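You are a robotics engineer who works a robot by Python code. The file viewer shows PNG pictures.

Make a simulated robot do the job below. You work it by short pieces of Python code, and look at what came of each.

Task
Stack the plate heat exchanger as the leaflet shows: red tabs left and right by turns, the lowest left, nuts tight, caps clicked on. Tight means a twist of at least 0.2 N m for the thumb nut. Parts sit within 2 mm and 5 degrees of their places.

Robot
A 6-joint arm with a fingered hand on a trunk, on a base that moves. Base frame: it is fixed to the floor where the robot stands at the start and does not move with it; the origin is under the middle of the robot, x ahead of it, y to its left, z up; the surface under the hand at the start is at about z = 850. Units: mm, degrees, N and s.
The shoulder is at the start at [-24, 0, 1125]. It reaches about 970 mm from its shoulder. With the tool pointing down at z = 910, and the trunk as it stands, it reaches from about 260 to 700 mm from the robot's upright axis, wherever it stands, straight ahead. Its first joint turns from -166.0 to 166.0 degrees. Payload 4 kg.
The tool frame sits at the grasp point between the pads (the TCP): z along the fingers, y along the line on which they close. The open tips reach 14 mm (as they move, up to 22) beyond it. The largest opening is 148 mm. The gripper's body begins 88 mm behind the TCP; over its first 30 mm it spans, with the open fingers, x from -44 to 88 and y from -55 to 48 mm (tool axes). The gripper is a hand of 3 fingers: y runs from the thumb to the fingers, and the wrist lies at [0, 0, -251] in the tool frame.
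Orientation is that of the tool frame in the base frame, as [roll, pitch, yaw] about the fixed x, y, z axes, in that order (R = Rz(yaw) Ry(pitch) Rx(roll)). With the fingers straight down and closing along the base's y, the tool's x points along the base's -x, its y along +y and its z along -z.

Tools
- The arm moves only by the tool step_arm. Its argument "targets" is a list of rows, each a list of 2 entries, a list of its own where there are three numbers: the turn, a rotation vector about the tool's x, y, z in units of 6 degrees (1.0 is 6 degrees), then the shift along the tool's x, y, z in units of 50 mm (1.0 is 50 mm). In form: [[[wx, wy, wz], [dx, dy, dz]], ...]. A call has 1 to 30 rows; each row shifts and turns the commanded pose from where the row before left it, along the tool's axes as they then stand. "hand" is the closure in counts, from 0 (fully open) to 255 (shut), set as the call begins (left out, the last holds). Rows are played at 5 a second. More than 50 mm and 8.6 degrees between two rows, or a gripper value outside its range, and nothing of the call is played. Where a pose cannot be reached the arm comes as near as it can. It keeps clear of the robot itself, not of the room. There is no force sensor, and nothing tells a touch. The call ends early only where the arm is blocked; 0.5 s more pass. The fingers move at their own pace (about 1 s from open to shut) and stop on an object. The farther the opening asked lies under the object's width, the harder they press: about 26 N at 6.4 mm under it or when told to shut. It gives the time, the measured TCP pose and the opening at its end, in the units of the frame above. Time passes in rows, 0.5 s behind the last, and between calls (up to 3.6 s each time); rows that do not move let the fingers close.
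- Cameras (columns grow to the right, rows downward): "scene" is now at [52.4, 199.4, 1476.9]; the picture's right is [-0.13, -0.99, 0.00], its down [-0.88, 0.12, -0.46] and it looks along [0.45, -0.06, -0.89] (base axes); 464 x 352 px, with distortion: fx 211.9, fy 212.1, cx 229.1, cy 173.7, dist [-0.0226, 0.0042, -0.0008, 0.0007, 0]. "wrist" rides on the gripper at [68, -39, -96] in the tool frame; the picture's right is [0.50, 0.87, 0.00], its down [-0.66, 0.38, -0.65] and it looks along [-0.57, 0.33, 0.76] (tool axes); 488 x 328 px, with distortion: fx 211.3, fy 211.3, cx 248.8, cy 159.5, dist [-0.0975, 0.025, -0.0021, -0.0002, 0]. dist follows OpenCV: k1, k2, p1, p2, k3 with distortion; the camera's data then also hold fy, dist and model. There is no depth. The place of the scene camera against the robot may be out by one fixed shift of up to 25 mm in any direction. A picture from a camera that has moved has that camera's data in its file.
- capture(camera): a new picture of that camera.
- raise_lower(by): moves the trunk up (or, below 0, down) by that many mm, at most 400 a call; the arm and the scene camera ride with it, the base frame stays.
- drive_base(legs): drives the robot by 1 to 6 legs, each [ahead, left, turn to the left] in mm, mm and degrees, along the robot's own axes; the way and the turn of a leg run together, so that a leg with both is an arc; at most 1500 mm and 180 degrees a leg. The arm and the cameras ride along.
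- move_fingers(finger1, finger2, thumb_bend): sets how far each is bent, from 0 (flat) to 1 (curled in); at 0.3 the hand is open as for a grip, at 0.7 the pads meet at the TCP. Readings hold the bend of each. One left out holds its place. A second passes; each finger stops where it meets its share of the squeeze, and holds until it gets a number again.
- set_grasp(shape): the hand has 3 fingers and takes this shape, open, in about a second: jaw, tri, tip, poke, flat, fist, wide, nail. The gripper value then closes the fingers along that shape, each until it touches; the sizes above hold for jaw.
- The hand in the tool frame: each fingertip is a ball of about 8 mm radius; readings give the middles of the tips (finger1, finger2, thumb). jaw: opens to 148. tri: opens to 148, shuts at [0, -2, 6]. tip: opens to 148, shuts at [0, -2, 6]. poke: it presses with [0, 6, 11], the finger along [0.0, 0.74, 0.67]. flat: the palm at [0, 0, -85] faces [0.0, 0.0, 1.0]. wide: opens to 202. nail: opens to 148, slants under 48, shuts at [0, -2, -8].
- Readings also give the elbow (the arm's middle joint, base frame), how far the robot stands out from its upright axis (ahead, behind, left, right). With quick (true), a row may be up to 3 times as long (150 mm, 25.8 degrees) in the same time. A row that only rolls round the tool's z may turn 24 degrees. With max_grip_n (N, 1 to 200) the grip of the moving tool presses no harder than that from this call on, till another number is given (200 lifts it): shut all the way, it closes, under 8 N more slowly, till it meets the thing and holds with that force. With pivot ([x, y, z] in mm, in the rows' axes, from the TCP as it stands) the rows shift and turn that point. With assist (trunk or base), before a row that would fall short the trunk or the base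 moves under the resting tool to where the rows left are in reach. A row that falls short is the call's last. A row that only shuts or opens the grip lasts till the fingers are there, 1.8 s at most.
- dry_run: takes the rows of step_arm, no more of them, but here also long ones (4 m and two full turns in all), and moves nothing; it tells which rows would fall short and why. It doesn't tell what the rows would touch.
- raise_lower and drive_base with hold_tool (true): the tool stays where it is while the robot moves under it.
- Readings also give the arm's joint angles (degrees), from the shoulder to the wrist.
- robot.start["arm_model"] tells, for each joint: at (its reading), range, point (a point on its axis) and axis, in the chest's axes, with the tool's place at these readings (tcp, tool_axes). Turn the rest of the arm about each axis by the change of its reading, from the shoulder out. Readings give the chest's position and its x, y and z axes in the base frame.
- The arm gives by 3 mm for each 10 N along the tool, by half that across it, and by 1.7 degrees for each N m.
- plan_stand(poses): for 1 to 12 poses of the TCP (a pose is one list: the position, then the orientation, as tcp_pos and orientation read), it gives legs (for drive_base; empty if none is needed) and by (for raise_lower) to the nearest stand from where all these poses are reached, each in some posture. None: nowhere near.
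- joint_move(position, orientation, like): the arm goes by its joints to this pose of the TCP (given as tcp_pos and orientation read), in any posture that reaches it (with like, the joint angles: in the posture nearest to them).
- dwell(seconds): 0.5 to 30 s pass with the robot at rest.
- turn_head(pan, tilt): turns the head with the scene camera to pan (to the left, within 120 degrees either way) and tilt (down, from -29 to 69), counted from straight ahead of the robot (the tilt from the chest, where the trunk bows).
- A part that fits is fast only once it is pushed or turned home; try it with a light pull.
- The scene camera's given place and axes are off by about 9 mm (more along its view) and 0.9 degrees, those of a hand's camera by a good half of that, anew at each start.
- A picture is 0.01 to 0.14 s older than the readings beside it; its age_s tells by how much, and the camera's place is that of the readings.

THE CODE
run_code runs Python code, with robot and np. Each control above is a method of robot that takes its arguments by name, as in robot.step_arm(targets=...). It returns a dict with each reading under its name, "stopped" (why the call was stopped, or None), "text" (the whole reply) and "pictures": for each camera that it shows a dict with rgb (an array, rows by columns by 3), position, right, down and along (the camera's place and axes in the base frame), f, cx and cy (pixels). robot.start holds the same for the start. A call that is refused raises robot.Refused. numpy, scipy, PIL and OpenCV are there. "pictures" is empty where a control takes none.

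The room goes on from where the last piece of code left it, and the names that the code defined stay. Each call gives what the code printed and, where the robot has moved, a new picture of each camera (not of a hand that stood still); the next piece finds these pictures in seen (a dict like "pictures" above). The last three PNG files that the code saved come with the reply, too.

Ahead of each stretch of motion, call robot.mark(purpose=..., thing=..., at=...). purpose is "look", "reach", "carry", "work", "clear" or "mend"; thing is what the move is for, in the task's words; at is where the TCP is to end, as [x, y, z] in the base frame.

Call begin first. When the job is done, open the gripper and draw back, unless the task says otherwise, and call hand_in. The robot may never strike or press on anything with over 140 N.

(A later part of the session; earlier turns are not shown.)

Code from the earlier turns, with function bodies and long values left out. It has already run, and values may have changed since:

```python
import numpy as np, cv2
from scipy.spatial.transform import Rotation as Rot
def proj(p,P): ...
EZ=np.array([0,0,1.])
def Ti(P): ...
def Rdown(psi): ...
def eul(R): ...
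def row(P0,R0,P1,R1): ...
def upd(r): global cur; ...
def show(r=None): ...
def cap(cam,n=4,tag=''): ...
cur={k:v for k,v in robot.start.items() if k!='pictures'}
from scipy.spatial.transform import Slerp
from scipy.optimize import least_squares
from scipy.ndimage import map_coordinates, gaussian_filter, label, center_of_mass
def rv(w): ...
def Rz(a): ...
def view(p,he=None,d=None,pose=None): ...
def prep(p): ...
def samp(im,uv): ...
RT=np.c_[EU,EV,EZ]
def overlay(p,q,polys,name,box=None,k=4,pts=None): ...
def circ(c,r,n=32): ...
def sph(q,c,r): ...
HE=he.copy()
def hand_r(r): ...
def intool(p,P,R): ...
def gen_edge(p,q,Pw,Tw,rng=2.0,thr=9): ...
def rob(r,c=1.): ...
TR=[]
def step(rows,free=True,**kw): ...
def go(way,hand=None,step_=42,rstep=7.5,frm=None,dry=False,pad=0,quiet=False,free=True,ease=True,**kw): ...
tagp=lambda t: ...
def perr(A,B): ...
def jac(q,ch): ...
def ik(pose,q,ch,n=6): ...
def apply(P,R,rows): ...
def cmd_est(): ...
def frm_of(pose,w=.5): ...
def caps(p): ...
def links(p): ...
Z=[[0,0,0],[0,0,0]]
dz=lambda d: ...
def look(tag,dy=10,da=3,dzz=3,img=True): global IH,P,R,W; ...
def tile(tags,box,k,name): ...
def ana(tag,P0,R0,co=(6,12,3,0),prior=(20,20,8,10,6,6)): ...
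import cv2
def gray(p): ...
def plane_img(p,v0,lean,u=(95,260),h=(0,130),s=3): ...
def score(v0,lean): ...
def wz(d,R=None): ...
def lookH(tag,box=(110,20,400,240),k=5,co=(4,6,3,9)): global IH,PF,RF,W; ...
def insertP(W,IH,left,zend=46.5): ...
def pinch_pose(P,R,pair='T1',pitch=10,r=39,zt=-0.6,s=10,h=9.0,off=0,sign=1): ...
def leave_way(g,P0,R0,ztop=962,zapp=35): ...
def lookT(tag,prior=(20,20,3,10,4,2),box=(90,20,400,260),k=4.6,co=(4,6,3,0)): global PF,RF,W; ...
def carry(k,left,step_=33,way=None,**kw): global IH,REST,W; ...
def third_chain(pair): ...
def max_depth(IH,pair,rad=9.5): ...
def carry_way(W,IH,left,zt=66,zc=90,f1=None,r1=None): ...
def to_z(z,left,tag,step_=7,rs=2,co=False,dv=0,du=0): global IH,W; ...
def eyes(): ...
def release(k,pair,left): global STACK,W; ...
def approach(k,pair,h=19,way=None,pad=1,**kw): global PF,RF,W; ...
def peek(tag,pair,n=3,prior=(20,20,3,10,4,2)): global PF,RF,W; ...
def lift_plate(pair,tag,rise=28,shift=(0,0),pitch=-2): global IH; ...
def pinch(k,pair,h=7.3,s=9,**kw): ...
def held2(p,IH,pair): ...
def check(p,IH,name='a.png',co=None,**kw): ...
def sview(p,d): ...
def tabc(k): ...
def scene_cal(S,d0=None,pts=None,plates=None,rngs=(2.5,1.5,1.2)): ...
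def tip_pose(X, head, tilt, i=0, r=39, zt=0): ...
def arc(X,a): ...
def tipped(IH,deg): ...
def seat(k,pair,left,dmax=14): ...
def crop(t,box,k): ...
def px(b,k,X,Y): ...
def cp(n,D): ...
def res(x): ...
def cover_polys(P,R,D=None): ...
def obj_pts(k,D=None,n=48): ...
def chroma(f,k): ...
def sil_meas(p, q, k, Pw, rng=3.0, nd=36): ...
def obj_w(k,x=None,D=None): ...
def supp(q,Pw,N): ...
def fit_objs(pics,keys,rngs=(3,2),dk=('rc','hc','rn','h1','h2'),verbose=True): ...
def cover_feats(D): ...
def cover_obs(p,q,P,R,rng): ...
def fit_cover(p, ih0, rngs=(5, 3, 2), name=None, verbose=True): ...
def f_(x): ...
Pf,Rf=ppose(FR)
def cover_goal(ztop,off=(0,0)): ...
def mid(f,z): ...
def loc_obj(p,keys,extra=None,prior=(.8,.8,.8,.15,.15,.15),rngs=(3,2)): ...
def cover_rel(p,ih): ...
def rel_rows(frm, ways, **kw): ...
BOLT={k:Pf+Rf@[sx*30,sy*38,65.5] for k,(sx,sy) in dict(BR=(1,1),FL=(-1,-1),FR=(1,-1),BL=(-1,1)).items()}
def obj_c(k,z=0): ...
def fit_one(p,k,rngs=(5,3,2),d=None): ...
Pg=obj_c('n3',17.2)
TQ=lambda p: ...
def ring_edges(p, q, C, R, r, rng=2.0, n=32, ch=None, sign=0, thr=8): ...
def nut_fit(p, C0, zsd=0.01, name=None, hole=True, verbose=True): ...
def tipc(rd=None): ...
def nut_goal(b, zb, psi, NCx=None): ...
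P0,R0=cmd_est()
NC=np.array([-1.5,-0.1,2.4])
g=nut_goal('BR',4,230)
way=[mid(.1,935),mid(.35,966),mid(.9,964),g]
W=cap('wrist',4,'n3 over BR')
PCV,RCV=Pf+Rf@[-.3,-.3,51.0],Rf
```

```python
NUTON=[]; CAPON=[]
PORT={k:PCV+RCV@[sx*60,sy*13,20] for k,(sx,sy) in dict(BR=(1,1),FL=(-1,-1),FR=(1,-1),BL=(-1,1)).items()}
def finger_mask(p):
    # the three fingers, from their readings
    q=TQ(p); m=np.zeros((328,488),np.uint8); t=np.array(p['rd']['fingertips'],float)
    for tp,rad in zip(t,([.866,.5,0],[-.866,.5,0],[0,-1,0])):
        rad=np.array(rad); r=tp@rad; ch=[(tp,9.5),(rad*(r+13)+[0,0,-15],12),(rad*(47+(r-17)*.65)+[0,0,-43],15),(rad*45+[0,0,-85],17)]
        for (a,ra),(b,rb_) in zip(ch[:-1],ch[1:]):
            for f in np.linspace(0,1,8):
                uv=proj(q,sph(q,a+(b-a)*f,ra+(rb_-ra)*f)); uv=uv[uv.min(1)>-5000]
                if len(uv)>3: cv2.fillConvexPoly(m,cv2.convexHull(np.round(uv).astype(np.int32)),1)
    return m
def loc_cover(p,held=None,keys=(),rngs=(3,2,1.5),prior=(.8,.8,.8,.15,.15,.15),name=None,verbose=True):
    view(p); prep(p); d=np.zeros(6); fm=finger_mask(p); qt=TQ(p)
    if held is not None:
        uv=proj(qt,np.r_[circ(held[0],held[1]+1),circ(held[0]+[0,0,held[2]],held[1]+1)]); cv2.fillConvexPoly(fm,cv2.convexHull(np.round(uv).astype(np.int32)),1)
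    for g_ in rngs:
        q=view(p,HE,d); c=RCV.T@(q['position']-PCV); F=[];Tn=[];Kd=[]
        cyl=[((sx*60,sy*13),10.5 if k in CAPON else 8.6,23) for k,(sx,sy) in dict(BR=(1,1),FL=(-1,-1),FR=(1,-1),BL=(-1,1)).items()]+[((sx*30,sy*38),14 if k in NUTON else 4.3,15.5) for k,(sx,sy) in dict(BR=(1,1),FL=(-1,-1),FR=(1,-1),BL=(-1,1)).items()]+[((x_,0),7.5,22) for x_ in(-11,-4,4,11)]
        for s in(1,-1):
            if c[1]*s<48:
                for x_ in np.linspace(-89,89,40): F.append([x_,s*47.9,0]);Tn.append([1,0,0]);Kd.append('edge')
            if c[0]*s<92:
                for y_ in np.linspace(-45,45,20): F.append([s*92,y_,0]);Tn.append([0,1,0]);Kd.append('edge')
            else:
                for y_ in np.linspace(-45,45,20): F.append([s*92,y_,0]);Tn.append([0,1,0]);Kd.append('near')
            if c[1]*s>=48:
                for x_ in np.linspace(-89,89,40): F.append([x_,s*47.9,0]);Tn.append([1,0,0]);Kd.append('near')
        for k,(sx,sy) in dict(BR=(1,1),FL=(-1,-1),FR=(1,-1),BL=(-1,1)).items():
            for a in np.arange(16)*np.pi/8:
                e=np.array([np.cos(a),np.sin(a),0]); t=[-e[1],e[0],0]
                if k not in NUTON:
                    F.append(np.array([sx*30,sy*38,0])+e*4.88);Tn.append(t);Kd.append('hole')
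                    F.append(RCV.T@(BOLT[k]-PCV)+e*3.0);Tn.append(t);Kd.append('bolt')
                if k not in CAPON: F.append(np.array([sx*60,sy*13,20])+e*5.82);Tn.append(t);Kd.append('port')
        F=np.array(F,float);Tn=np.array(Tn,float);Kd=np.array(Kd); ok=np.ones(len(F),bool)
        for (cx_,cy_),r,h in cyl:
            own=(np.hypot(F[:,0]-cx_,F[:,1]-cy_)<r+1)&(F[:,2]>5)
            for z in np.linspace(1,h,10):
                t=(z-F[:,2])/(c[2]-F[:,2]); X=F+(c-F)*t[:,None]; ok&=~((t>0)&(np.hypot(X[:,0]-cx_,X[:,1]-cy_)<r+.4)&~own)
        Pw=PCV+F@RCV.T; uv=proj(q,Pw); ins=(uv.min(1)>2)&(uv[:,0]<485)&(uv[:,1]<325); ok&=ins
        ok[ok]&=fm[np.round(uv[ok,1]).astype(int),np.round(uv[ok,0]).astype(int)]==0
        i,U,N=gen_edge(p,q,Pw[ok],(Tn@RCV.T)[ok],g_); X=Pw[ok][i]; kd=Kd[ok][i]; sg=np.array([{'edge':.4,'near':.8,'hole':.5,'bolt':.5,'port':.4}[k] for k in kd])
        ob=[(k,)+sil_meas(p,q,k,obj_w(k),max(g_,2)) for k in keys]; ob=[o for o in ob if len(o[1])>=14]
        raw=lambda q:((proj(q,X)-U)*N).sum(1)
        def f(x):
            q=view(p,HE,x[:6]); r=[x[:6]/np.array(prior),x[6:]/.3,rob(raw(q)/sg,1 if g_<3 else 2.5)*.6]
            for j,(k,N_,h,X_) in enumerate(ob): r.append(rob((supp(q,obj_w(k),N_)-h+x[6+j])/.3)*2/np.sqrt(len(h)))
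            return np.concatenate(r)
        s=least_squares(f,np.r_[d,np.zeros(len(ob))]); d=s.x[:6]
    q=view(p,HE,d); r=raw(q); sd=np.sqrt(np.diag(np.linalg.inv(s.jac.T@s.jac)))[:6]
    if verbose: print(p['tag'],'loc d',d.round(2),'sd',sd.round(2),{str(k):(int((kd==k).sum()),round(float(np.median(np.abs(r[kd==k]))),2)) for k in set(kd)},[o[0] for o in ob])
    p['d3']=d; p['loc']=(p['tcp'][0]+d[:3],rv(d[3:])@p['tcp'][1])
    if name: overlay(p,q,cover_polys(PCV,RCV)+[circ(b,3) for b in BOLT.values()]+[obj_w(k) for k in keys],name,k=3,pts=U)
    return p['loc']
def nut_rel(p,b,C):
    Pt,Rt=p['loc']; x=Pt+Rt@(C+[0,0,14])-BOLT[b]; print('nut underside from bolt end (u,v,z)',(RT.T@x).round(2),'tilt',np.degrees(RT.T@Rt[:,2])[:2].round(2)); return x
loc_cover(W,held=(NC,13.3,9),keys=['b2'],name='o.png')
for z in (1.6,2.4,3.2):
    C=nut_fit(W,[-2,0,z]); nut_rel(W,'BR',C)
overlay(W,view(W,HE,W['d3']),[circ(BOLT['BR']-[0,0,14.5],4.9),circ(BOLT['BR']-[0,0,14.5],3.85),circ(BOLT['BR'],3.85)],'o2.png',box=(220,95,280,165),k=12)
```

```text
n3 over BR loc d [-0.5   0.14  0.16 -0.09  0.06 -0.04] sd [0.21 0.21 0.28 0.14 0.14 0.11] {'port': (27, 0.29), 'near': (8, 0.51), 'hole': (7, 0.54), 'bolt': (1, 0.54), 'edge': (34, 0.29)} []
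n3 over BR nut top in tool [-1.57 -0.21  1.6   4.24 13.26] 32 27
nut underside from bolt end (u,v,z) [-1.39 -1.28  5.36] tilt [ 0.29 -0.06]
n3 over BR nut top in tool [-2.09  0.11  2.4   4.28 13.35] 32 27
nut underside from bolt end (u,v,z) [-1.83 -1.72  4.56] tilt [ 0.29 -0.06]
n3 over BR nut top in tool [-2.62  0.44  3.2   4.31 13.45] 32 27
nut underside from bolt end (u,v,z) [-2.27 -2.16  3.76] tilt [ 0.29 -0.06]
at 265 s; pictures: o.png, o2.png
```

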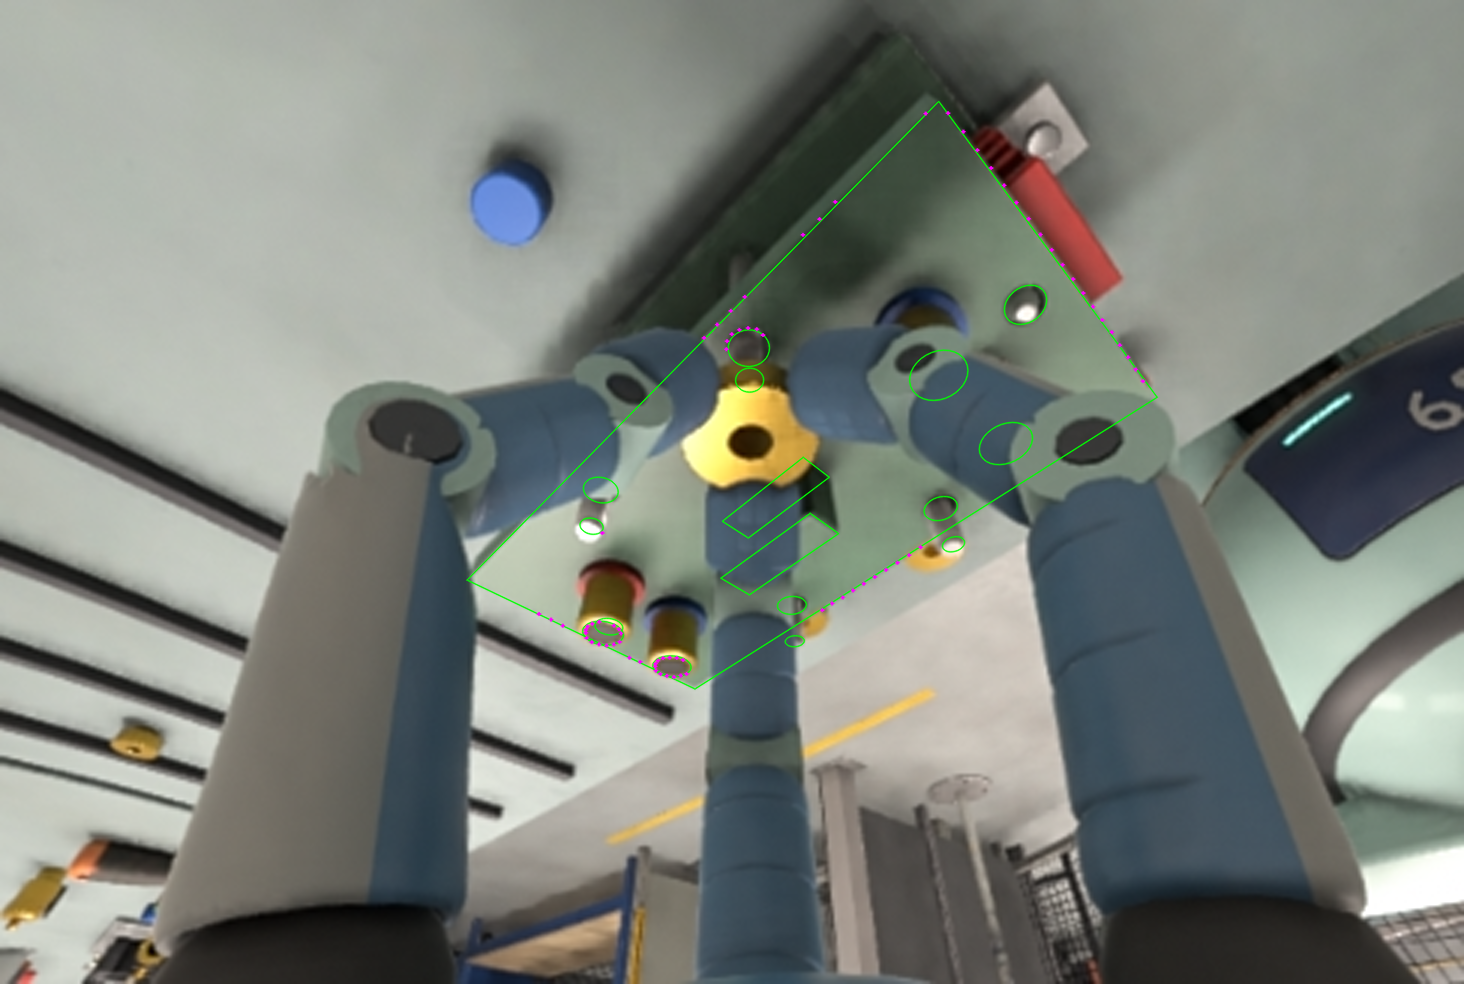

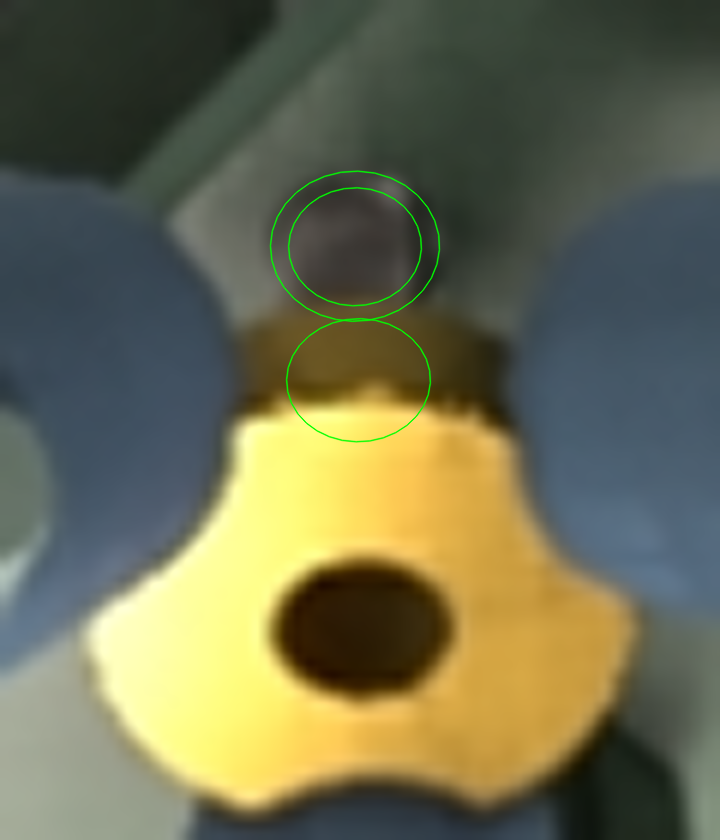

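```python
NC=np.array([-1.95,0.05,2.2])
ways=[nut_goal('BR',z,230) for z in (3,2,0.5,-1.5,-3)]
robot.mark(purpose='carry',thing='thumb nut',at=ways[-1][0].tolist())
step(rel_rows(W['loc'],ways),free=False); show()
W=cap('wrist',4,'n3 on BR'); loc_cover(W,held=(NC,13.3,9),keys=['b2']); C=nut_fit(W,NC); nut_rel(W,'BR',C); print(tipc())
overlay(W,view(W,HE,W['d3']),[circ(BOLT['BR']-[0,0,14.5],4.9),circ(BOLT['BR'],3.85)],'o2.png',box=(215,95,285,175),k=11)
```

```text
t 266.8 stopped None tcp [488.2, 16.6, 941.9] uvz [187.5 -55.9 941.9] ori [-179.9, 0.2, -40.0] w 20.7 jaw bend [0.66, 0.65, 0.65] 
 tips [[12.5, 7.8, 4.3], [-16.4, 9.7, 4.8], [0.1, -15.7, 4.7]] 
 q [-23.7, 16.8, 0.0, 120.8, -4.8, 35.3, -166.3] base [295.4, -328.7, 36.5] chest [251.3, -360.2, 1128.8]
n3 on BR loc d [-1.02  0.05  0.79 -0.01  0.11  0.01] sd [0.2  0.2  0.27 0.14 0.14 0.11] {'port': (26, 0.16), 'near': (8, 0.47), 'hole': (1, 0.05), 'bolt': (11, 0.92), 'edge': (32, 0.23)} []
n3 on BR nut top in tool [-2.27  0.31  2.2   4.33 13.5 ] 32 27
nut underside from bolt end (u,v,z) [-0.39  0.51 -3.26] tilt [-0.36 -0.04]
[-2.48  0.68  4.6  16.58]
at 267 s; pictures: scene, wrist, o2.png
```

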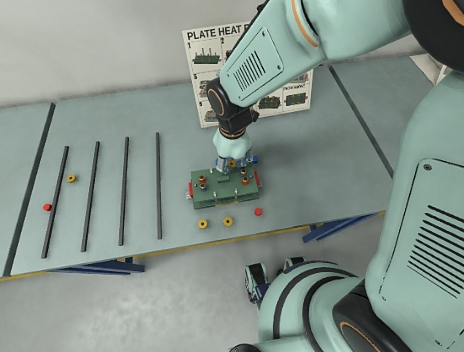

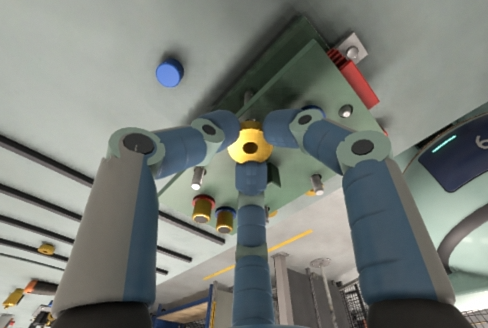

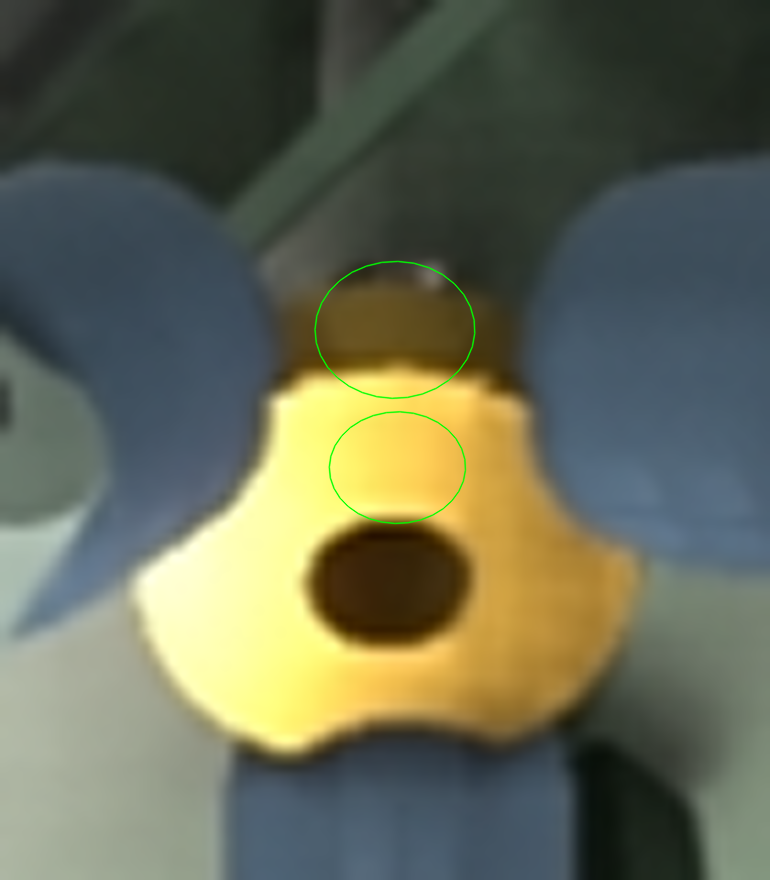

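```python
step([wz(-2),wz(-2),wz(-1)],free=False); show(); print('cmd',Ti(cmd_est()[0]).round(2))
W=cap('wrist',4,'n3 on BR2'); loc_cover(W,held=(NC,13.3,9),keys=['b2']); C=nut_fit(W,NC); nut_rel(W,'BR',C); print(tipc())
overlay(W,view(W,HE,W['d3']),[circ(BOLT['BR']-[0,0,14.5],4.9),circ(BOLT['BR'],3.85)],'o2.png',box=(215,95,285,175),k=11)
```

```text
t 267.9 stopped None tcp [487.8, 16.6, 937.6] uvz [187.3 -56.2 937.6] ori [-180.0, 0.2, -40.0] w 20.7 jaw bend [0.66, 0.64, 0.65] 
 tips [[13.0, 7.6, 5.9], [-16.4, 9.7, 4.8], [0.1, -15.7, 4.7]] 
 q [-23.7, 17.5, 0.0, 120.8, -4.9, 34.7, -166.2] base [295.4, -328.7, 36.5] chest [251.3, -360.3, 1128.8]
cmd [187.48 -56.4  937.33]
n3 on BR2 loc d [-0.98 -0.31 -0.18 -0.07  0.05 -0.01] sd [0.19 0.19 0.3  0.14 0.14 0.12] {'port': (18, 0.32), 'near': (8, 0.53), 'hole': (5, 0.18), 'bolt': (14, 1.06), 'edge': (31, 0.25)} []
n3 on BR2 nut top in tool [-2.2   0.55  2.2   4.32 13.43] 32 27
nut underside from bolt end (u,v,z) [-0.47  0.75 -8.13] tilt [-0.24 -0.06]
[-2.26  0.83  5.13 16.69]
at 268 s; pictures: scene, wrist, o2.png
```

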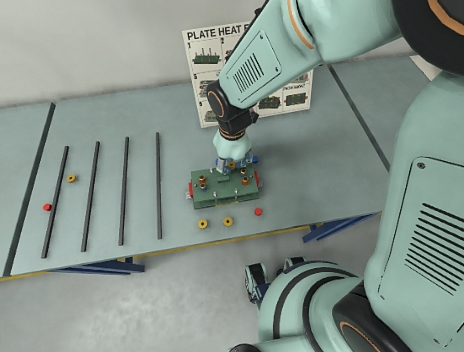

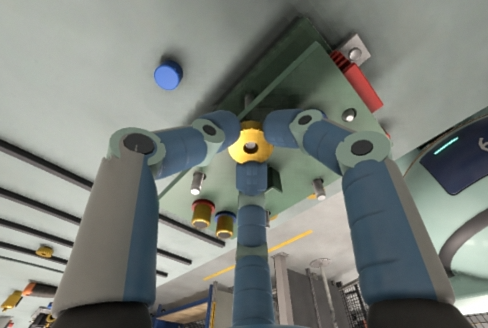

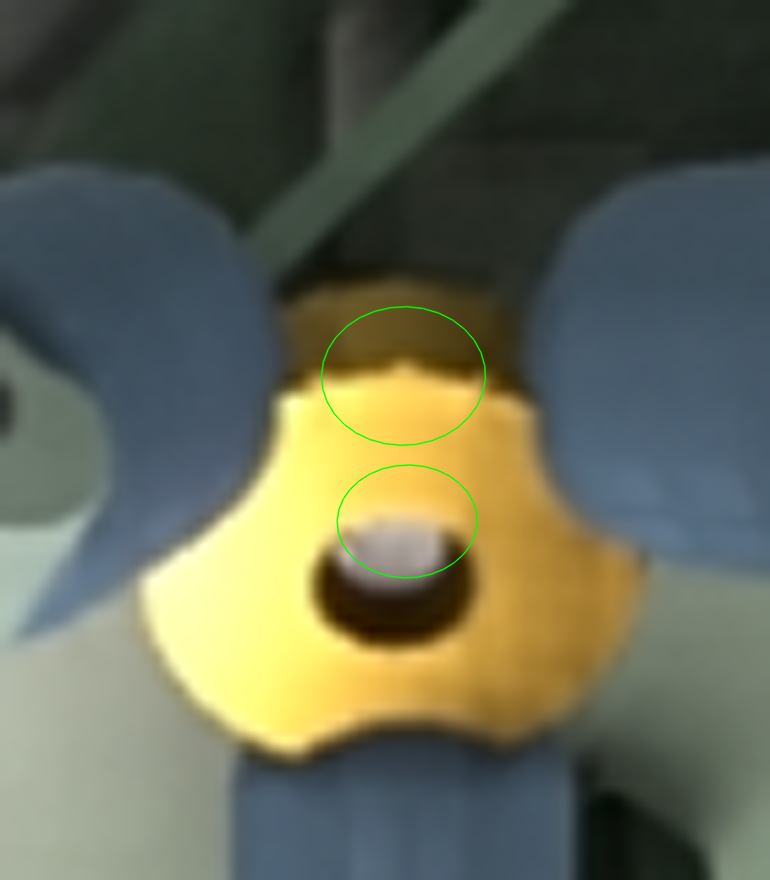

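```python
step([wz(-2),wz(-2),wz(-1)],free=False); show(); print('cmd',Ti(cmd_est()[0]).round(2))
W=cap('wrist',4,'n3 on BR3'); loc_cover(W,held=(NC,13.3,9),keys=['b2']); C=nut_fit(W,NC,hole=False); nut_rel(W,'BR',C); print(tipc())
overlay(W,view(W,HE,W['d3']),[circ(BOLT['BR']-[0,0,14.5],4.9),circ(BOLT['BR'],3.85)],'o2.png',box=(215,95,285,175),k=11)
```

```text
t 269.0 stopped None tcp [488.1, 17.8, 934.1] uvz [186.5 -55.3 934.1] ori [-179.9, 0.2, -40.0] w 21.4 jaw bend [0.67, 0.64, 0.65] 
 tips [[12.8, 6.9, 4.8], [-16.4, 9.5, 5.6], [0.1, -15.7, 4.7]] 
 q [-23.7, 17.9, 0.0, 121.0, -5.0, 34.0, -166.1] base [295.5, -328.7, 36.5] chest [251.3, -360.2, 1128.8]
cmd [187.48 -56.4  932.33]
n3 on BR3 loc d [-1.33 -0.34 -0.53  0.01  0.03  0.07] sd [0.21 0.2  0.27 0.14 0.14 0.12] {'port': (27, 0.45), 'near': (6, 0.42), 'hole': (4, 0.46), 'bolt': (17, 0.9), 'edge': (29, 0.35)} []
n3 on BR3 nut top in tool [-3.07  0.52  2.2   4.4  13.44] 0 27
nut underside from bolt end (u,v,z) [ -1.59   0.16 -12.08] tilt [-0.27  0.1 ]
[-2.48  0.62  5.03 16.52]
at 269 s; pictures: scene, wrist, o2.png
```

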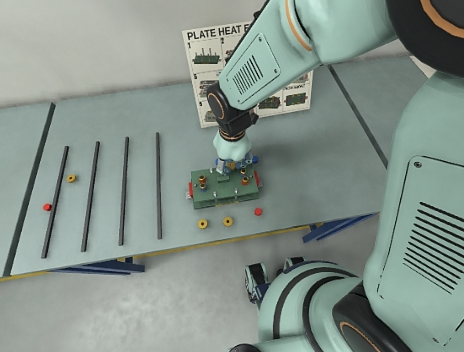

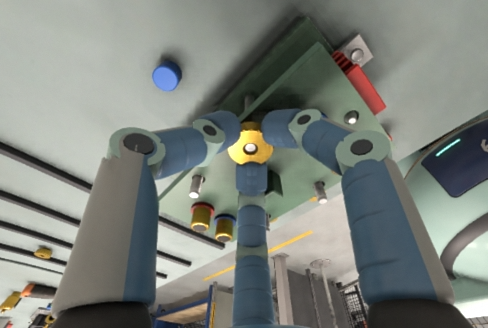

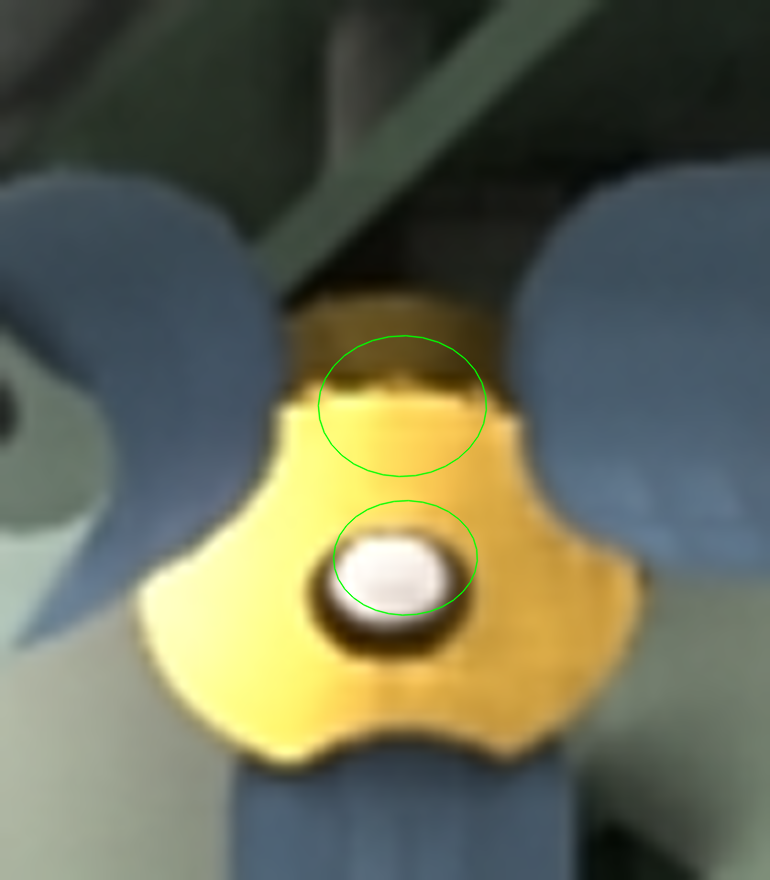

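```python
def turn(deg,piv,dzt=0.,rate=16.,free=False,**kw):
    # clockwise seen from above = + about the tool's z (pointing down)
    n=max(1,int(np.ceil(abs(deg)/rate+(0.8 if abs(deg)>rate*1.5 else 0)))); w=np.ones(n)
    if n>2: w[0]=.6; w[-1]=.6
    w/=w.sum(); rows=[[[0,0,float(deg*x/6)],[0,0,float(dzt*x/50)]] for x in w]; piv=np.array([piv[0],piv[1],0.])
    r=upd(robot.step_arm(targets=rows,pivot=[float(x) for x in piv],**kw))
    eq=[[a,[float(x) for x in (piv-rv(np.array(a)*6)@piv)/50+np.array(b)]] for a,b in rows]
    TR.append(dict(rows=eq,rd=dict(cur),free=free and not r['stopped'])); return r
robot.mark(purpose='work',thing='thumb nut',at=list(map(float,cur['tcp_pos'])))
try:
    turn(120,(-2.3,.5),dzt=.3)
except robot.Refused as e:
    print('refused',e); turn(120,(-2.3,.5),dzt=0)
show(); print('cmd',Ti(cmd_est()[0]).round(2),eul(cmd_est()[1]))
W=cap('wrist',4,'n3 t120'); loc_cover(W,held=(NC,13.3,9),name='o.png'); C=nut_fit(W,NC,hole=False); nut_rel(W,'BR',C); print(tipc())
tile(['n3 on BR3','n3 t120'],(210,105,290,180),9,'t.png')
```

```text
t 271.2 stopped None tcp [482.0, 15.2, 933.8] uvz [184.9 -61.7 933.8] ori [179.6, -0.3, -160.3] w 21.3 jaw bend [0.67, 0.64, 0.65] 
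 tips [[12.5, 8.2, 5.0], [-18.7, 7.5, 5.1], [0.0, -14.9, 4.7]] 
 q [-24.1, 17.7, 0.0, 121.6, -4.7, 33.9, -45.6] base [295.4, -328.7, 36.5] chest [250.0, -361.0, 1129.2]
cmd [185.15 -59.75 932.04] [ 179.70605104   -0.02906541 -160.08432083]
n3 t120 loc d [-0.04 -1.15  0.44  0.12  0.05  0.01] sd [0.07 0.07 0.16 0.11 0.11 0.05] {'edge': (24, 0.19), 'port': (54, 0.08), 'hole': (10, 0.69), 'bolt': (13, 0.47)} []
n3 t120 nut top in tool [-4.01  1.69  2.2   4.4  13.06] 0 23
nut underside from bolt end (u,v,z) [  0.27   0.41 -11.83] tilt [-0.51 -0.12]
[-2.96  1.63  4.93 16.8 ]
at 271 s; pictures: scene, wrist, o.png, t.png
```

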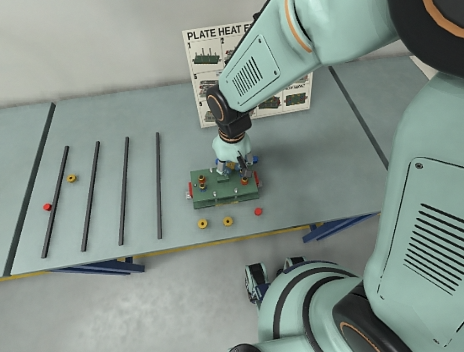

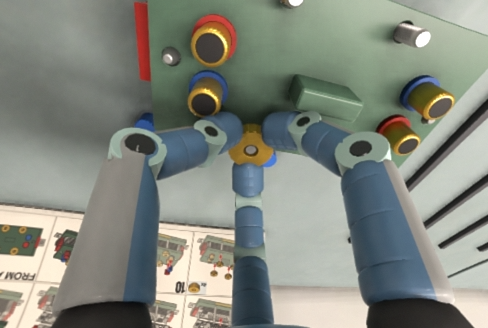

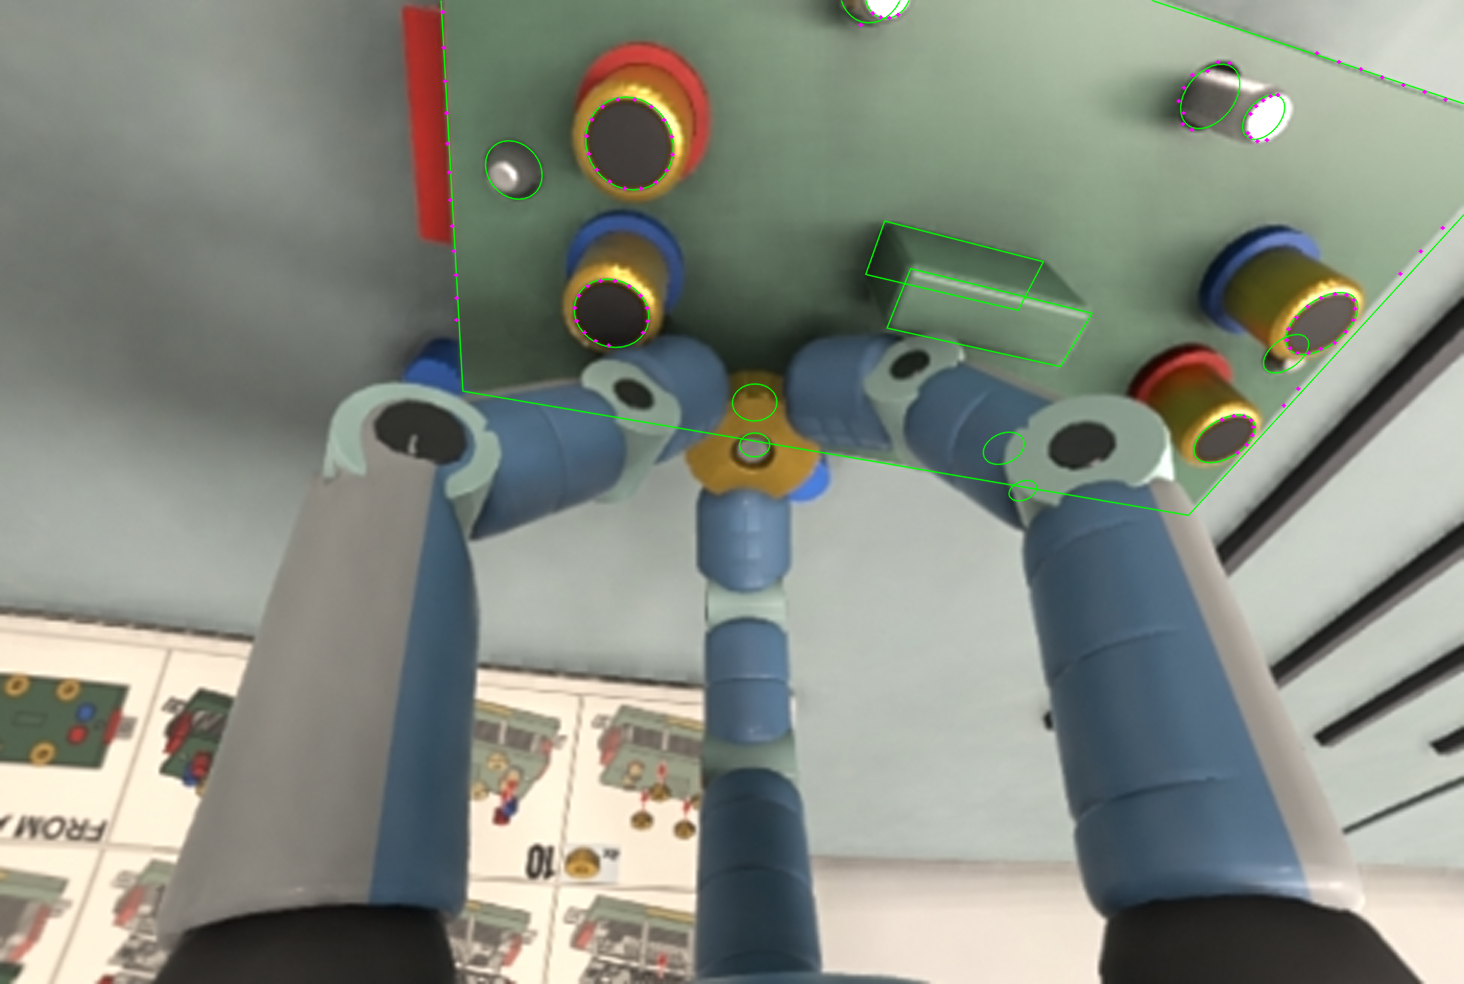

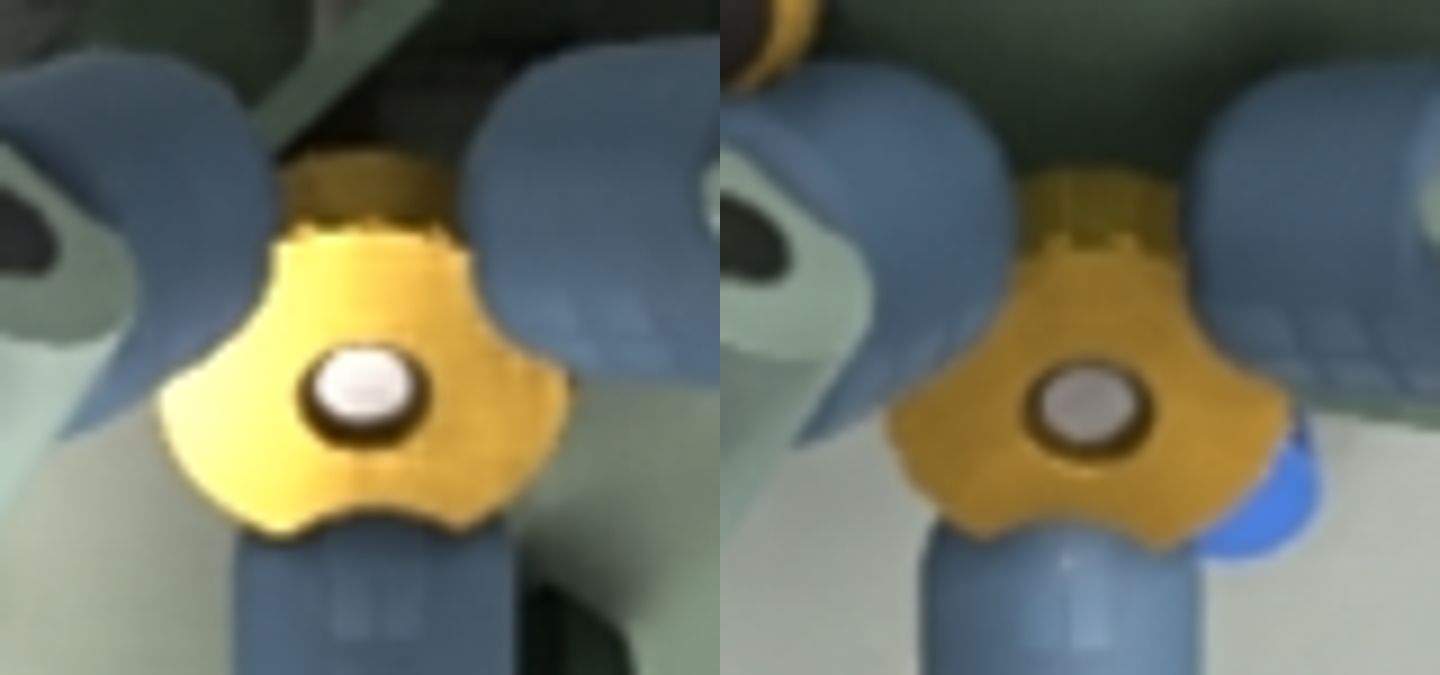

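```python
def nut_h(p,b,name=None,z0=66.5,zb0=66.3):
    # heights of the nut's top and of the bolt's end above the frame, from the rims seen in the picture
    q=view(p,HE,p['d3']); f=p['rgbf']; yel=np.minimum(f[...,0],f[...,1]*1.3)-f[...,2]; B=BOLT[b].copy(); B[2]=Pf[2]; I3=np.eye(3)
    vd=B-q['position']; vd[2]=0; vd/=np.linalg.norm(vd); lat=np.cross(EZ,vd); fm=finger_mask(p); x=np.array([z0,0,4.3,13.1,zb0,0,3.])
    for g_ in (3,2,1.2):
        C=B+EZ*x[0]+lat*x[1]
        E1,U1,N1=ring_edges(p,q,C,I3,x[2],g_,ch=yel,sign=1); E2,U2,N2=ring_edges(p,q,C,I3,x[3],g_,n=72,ch=yel,sign=-1,thr=10)
        ok=(E2@vd>-.1)&(cv2.erode(fm,np.ones((3,3)))[np.round(U2[:,1]).astype(int),np.round(U2[:,0]).astype(int)]==0) if len(U2) else np.zeros(0,bool); E2,U2,N2=E2[ok],U2[ok],N2[ok]
        if g_==3: x[4]=x[0]-.3
        E3,U3,N3=ring_edges(p,q,B+EZ*x[4]+lat*x[5],I3,x[6],min(g_,1.8),ch=f[...,2],sign=-1,thr=6)
        def r_(x):
            C=B+EZ*x[0]+lat*x[1]; C2=B+EZ*x[4]+lat*x[5]
            return np.r_[rob(((proj(q,C+E1*x[2])-U1)*N1).sum(1)/.25),rob(((proj(q,C+E2*x[3])-U2)*N2).sum(1)/.4),rob(((proj(q,C2+E3*x[6])-U3)*N3).sum(1)/.25),(x[2]-4.4)/.3,(x[3]-13.1)/.15,(x[6]-3)/.3,(x[4]-zb0)/10,x[5]/10]
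        x=least_squares(r_,x).x
    print(p['tag'],'nut top %.2f lat %.2f r %.2f %.2f | bolt end %.2f lat %.2f r %.2f | nut-bolt %.2f'%(*x,x[0]-x[4]),len(U1),len(U2),len(U3))
    C=B+EZ*x[0]+lat*x[1]; ct=p['loc'][1].T@(C-p['loc'][0]); print('   nut top in tool',ct.round(2))
    if name:
        c=np.round(proj(q,C)).astype(int); overlay(p,q,[circ(C,x[2]),circ(C,x[3]),circ(B+EZ*x[4]+lat*x[5],x[6])],name,box=(c[0]-35,c[1]-38,c[0]+35,c[1]+30),k=12,pts=np.r_[U1,U2,U3])
    return ct
nut_h(tagp('n3 on BR3'),'BR','o2.png',z0=68); ct=nut_h(W,'BR','o.png',z0=68)
print(Ti(W['tcp'][0]),Ti(W['loc'][0]))
```

```text
n3 on BR3 nut top 68.75 lat -0.62 r 4.07 12.91 | bolt end 67.41 lat -0.87 r 2.95 | nut-bolt 1.34 32 11 32
   nut top in tool [-1.95  0.47  0.86]
n3 t120 nut top 67.79 lat -0.36 r 4.18 13.11 | bolt end 67.16 lat -0.42 r 2.99 | nut-bolt 0.64 32 18 32
   nut top in tool [-3.67  1.64  2.07]
[184.21107339 -61.3978751  933.61148605] [185.10436796 -62.11981934 934.05444625]
at 271 s; pictures: o2.png, o.png
```

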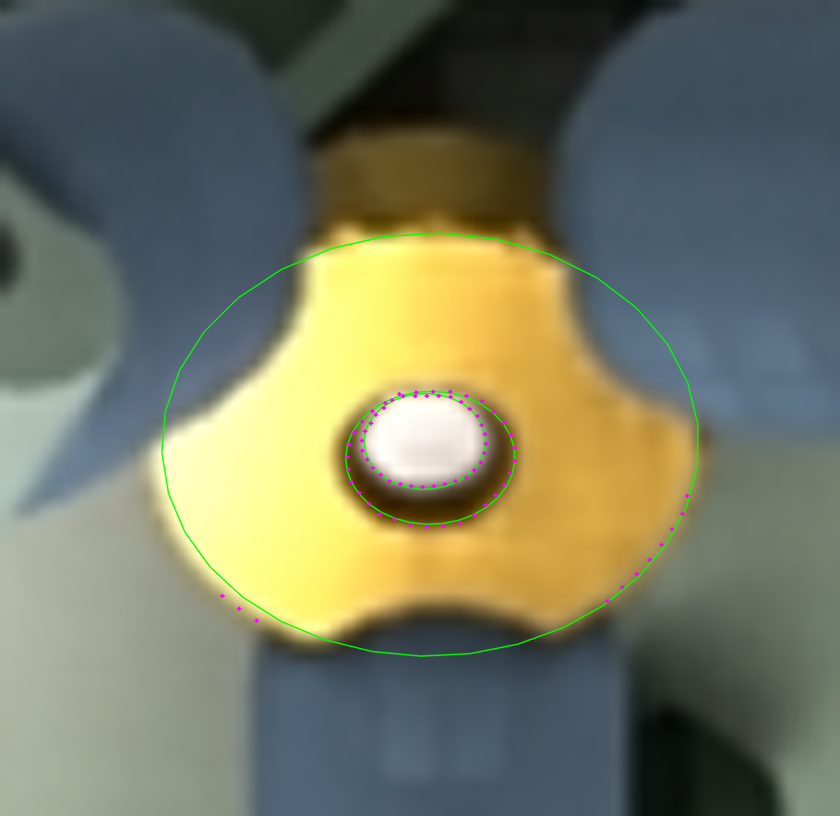

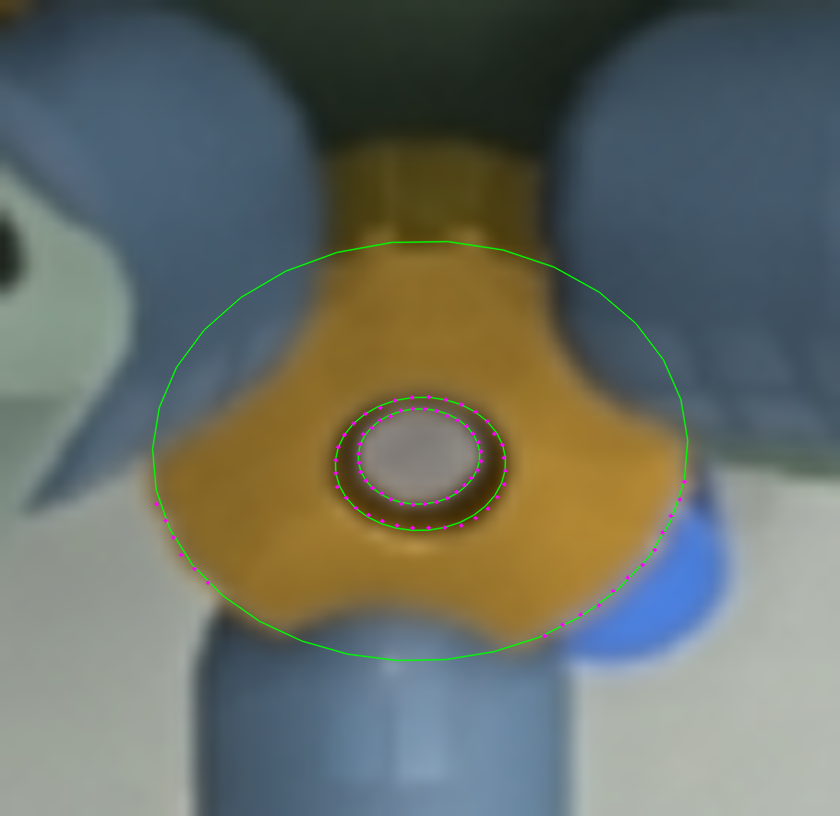

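```python
for k in BOLT: BOLT[k][2]=Pf[2]+67.0
def turn(deg,piv,dzt=0.,shift=(0,0),rate=16.,free=False,**kw):
    # clockwise seen from above = + about the tool's z (pointing down); shift in the tool's axes at the start
    n=max(1,int(np.ceil(abs(deg)/rate+(0.8 if abs(deg)>rate*1.5 else 0)))); w=np.ones(n)
    if n>2: w[0]=.6; w[-1]=.6
    w/=w.sum(); rows=[[[0,0,float(deg*x/6)],[0,0,float(dzt*x/50)]] for x in w]; piv=np.array([piv[0],piv[1],0.])
    rows[0][1][0]=float(shift[0]/50); rows[0][1][1]=float(shift[1]/50)
    r=upd(robot.step_arm(targets=rows,pivot=[float(x) for x in piv],**kw))
    eq=[[a,[float(x) for x in (piv-rv(np.array(a)*6)@piv)/50+np.array(b)]] for a,b in rows]
    TR.append(dict(rows=eq,rd=dict(cur),free=free and not r['stopped'])); return r
def shift_for(b,piv):
    P,R=cmd_est(); s=R.T@(BOLT[b]-P); return s[:2]-np.array(piv[:2])
piv=(-2.6,1.3); sh=shift_for('BR',piv); print(sh)
turn(208,piv,dzt=.4,shift=sh)
show(); print('cmd',Ti(cmd_est()[0]).round(2),eul(cmd_est()[1]))
W=cap('wrist',4,'n3 t328'); loc_cover(W,held=(NC,13.3,9),name='o.png'); ct=nut_h(W,'BR','o2.png'); print(tipc(),Ti(W['loc'][0]))
```

```text
[ 1.40247683 -0.0127037 ]
t 274.5 stopped None tcp [489.2, 19.2, 933.9] uvz [186.  -53.5 933.9] ori [-179.5, 0.3, -8.2] w 20.9 jaw bend [0.67, 0.64, 0.65] 
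 tips [[10.5, 8.7, 5.2], [-18.4, 9.9, 5.0], [0.0, -15.1, 5.0]] 
 q [-23.6, 18.1, 0.0, 120.7, -4.8, 34.1, 161.8] base [295.5, -328.7, 36.5] chest [251.7, -361.8, 1129.3]
cmd [185.19 -55.47 931.64] [-179.75410327    0.16366351   -8.08404419]
n3 t328 loc d [ 0.17 -0.87  0.29 -0.07 -0.02  0.01] sd [0.38 0.34 0.38 0.14 0.12 0.13] {'port': (20, 0.44), 'near': (2, 0.61), 'hole': (8, 0.48), 'bolt': (17, 0.36), 'edge': (17, 0.11)} []
n3 t328 nut top 66.92 lat -0.10 r 4.29 13.26 | bolt end 66.68 lat -0.08 r 3.05 | nut-bolt 0.24 32 16 32
   nut top in tool [-4.91  1.09  3.12]
[-4.29  1.01  5.07 16.67] [186.91621688 -53.97585934 934.21803622]
at 274 s; pictures: scene, wrist, o.png, o2.png
```

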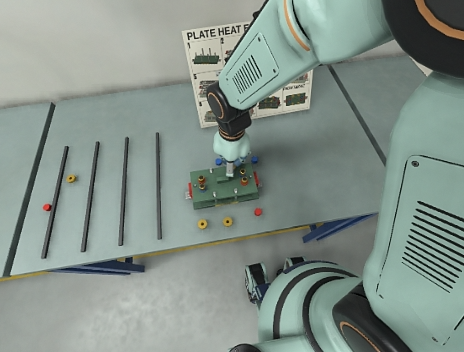

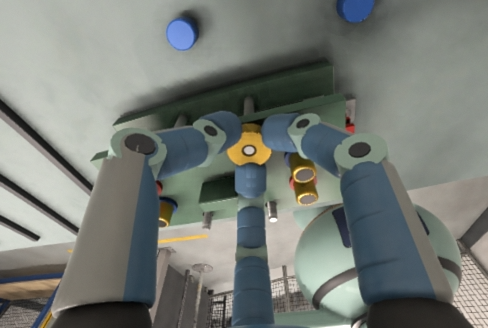

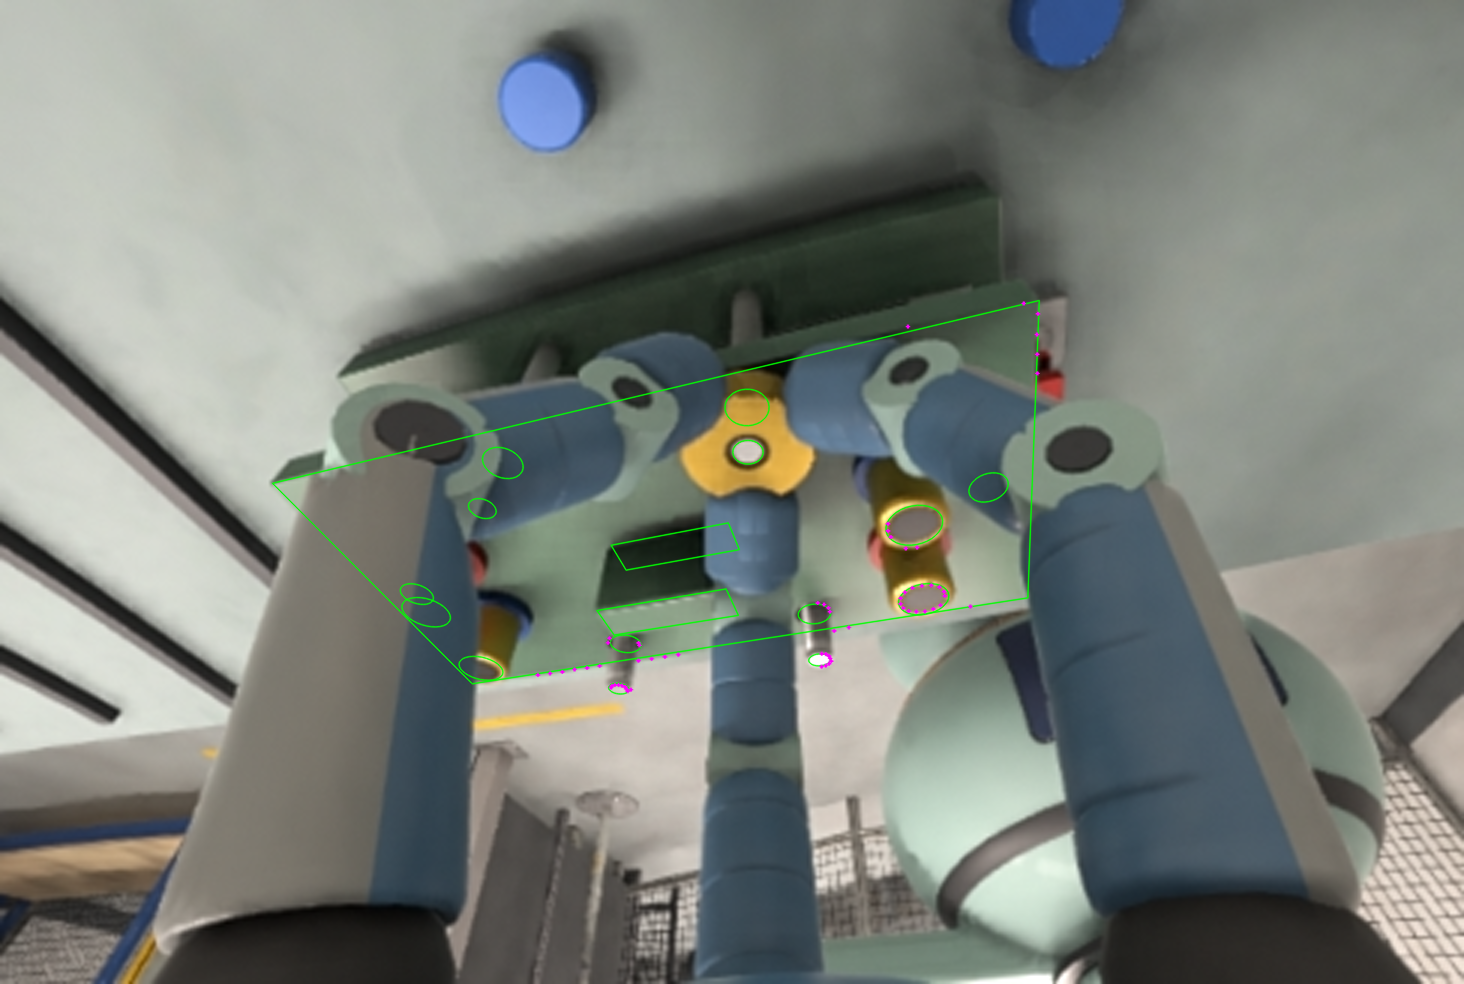

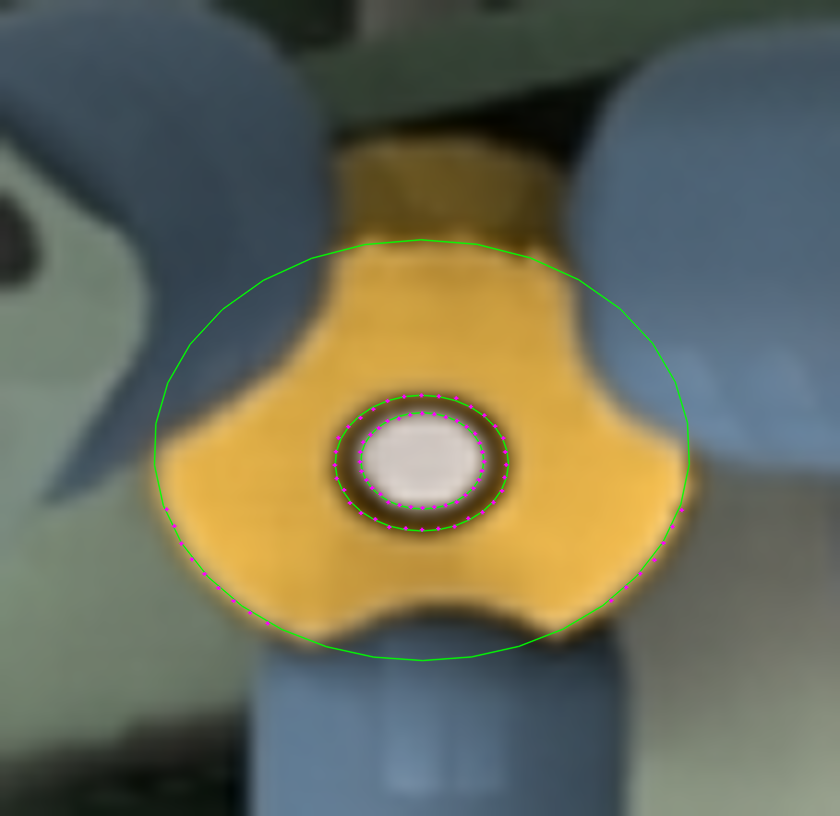

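```python
def psi_of(R): return np.degrees(np.arctan2(R[1,1],R[0,1]))
def rewind(b,deg,ztop,r=25,lift=15.,off=(0,0)):
    # open, rise over the ports, turn back by deg, come down round the nut whose top is ztop above the frame
    P0,R0=cmd_est(); ps=psi_of(R0); zg=Pf[2]+ztop+3.0; C=np.r_[BOLT[b][:2],0]+RT@[off[0],off[1],0]
    n=int(np.ceil((deg-12)/23.)); an=[0,0,12]+list(12+(deg-12)*np.arange(1,n+1)/n)+[deg,deg]
    zs=[zg+.5,zg+7,zg+lift-1]+[zg+lift]*(n-1)+[zg+lift-2,zg+6,zg]
    rows=[];P,R=P0,R0; sl=Slerp([0,1],Rot.from_matrix([R0,Rdown(ps)]))
    for i,(a,z) in enumerate(zip(an,zs)):
        f=min(1,max(0,(i-1)/3)); Pn=P0+(C-P0)*f; Pn[2]=z; Rn=Rz(a)@sl(min(1,(i+1)/2)).as_matrix()
        w,d=row(P,R,Pn,Rn)
        if abs(w[2])>1.4: w=[0,0,w[2]]
        rows.append([[float(x) for x in w],[float(x) for x in d]]); P,R=apply(P,R,rows[-1:])[-1]
    return step(rows,hand=hand_r(r))
robot.mark(purpose='work',thing='thumb nut',at=[float(BOLT['BR'][0]),float(BOLT['BR'][1]),934.1])
rewind('BR',331,66.9); show(); print('cmd',Ti(cmd_est()[0]).round(2),eul(cmd_est()[1]))
NUTON=['BR']
W=cap('wrist',4,'n3 re1'); loc_cover(W,held=(NC,13.3,9),name='o.png'); ct=nut_h(W,'BR','o2.png'); print(tipc(),Ti(W['loc'][0]))
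```

```text
Traceback (most recent call last):
  File "code175", line 16, in <module>
    rewind('BR',331,66.9); show(); print('cmd',Ti(cmd_est()[0]).round(2),eul(cmd_est()[1]))
    ~~~~~~^^^^^^^^^^^^^^^
  File "code175", line 14, in rewind
    return step(rows,hand=hand_r(r))
  File "code36", line 5, in step
    r=upd(robot.step_arm(targets=rows,**kw)); TR.append(dict(rows=rows,rd=dict(cur),free=free and not r['stopped'])); return r
          ~~~~~~~~~~~~~~^^^^^^^^^^^^^^^^^^^
Refused: row 3 steps farther than a row can; nothing moved
at 274 s; pictures: scene, wrist
```

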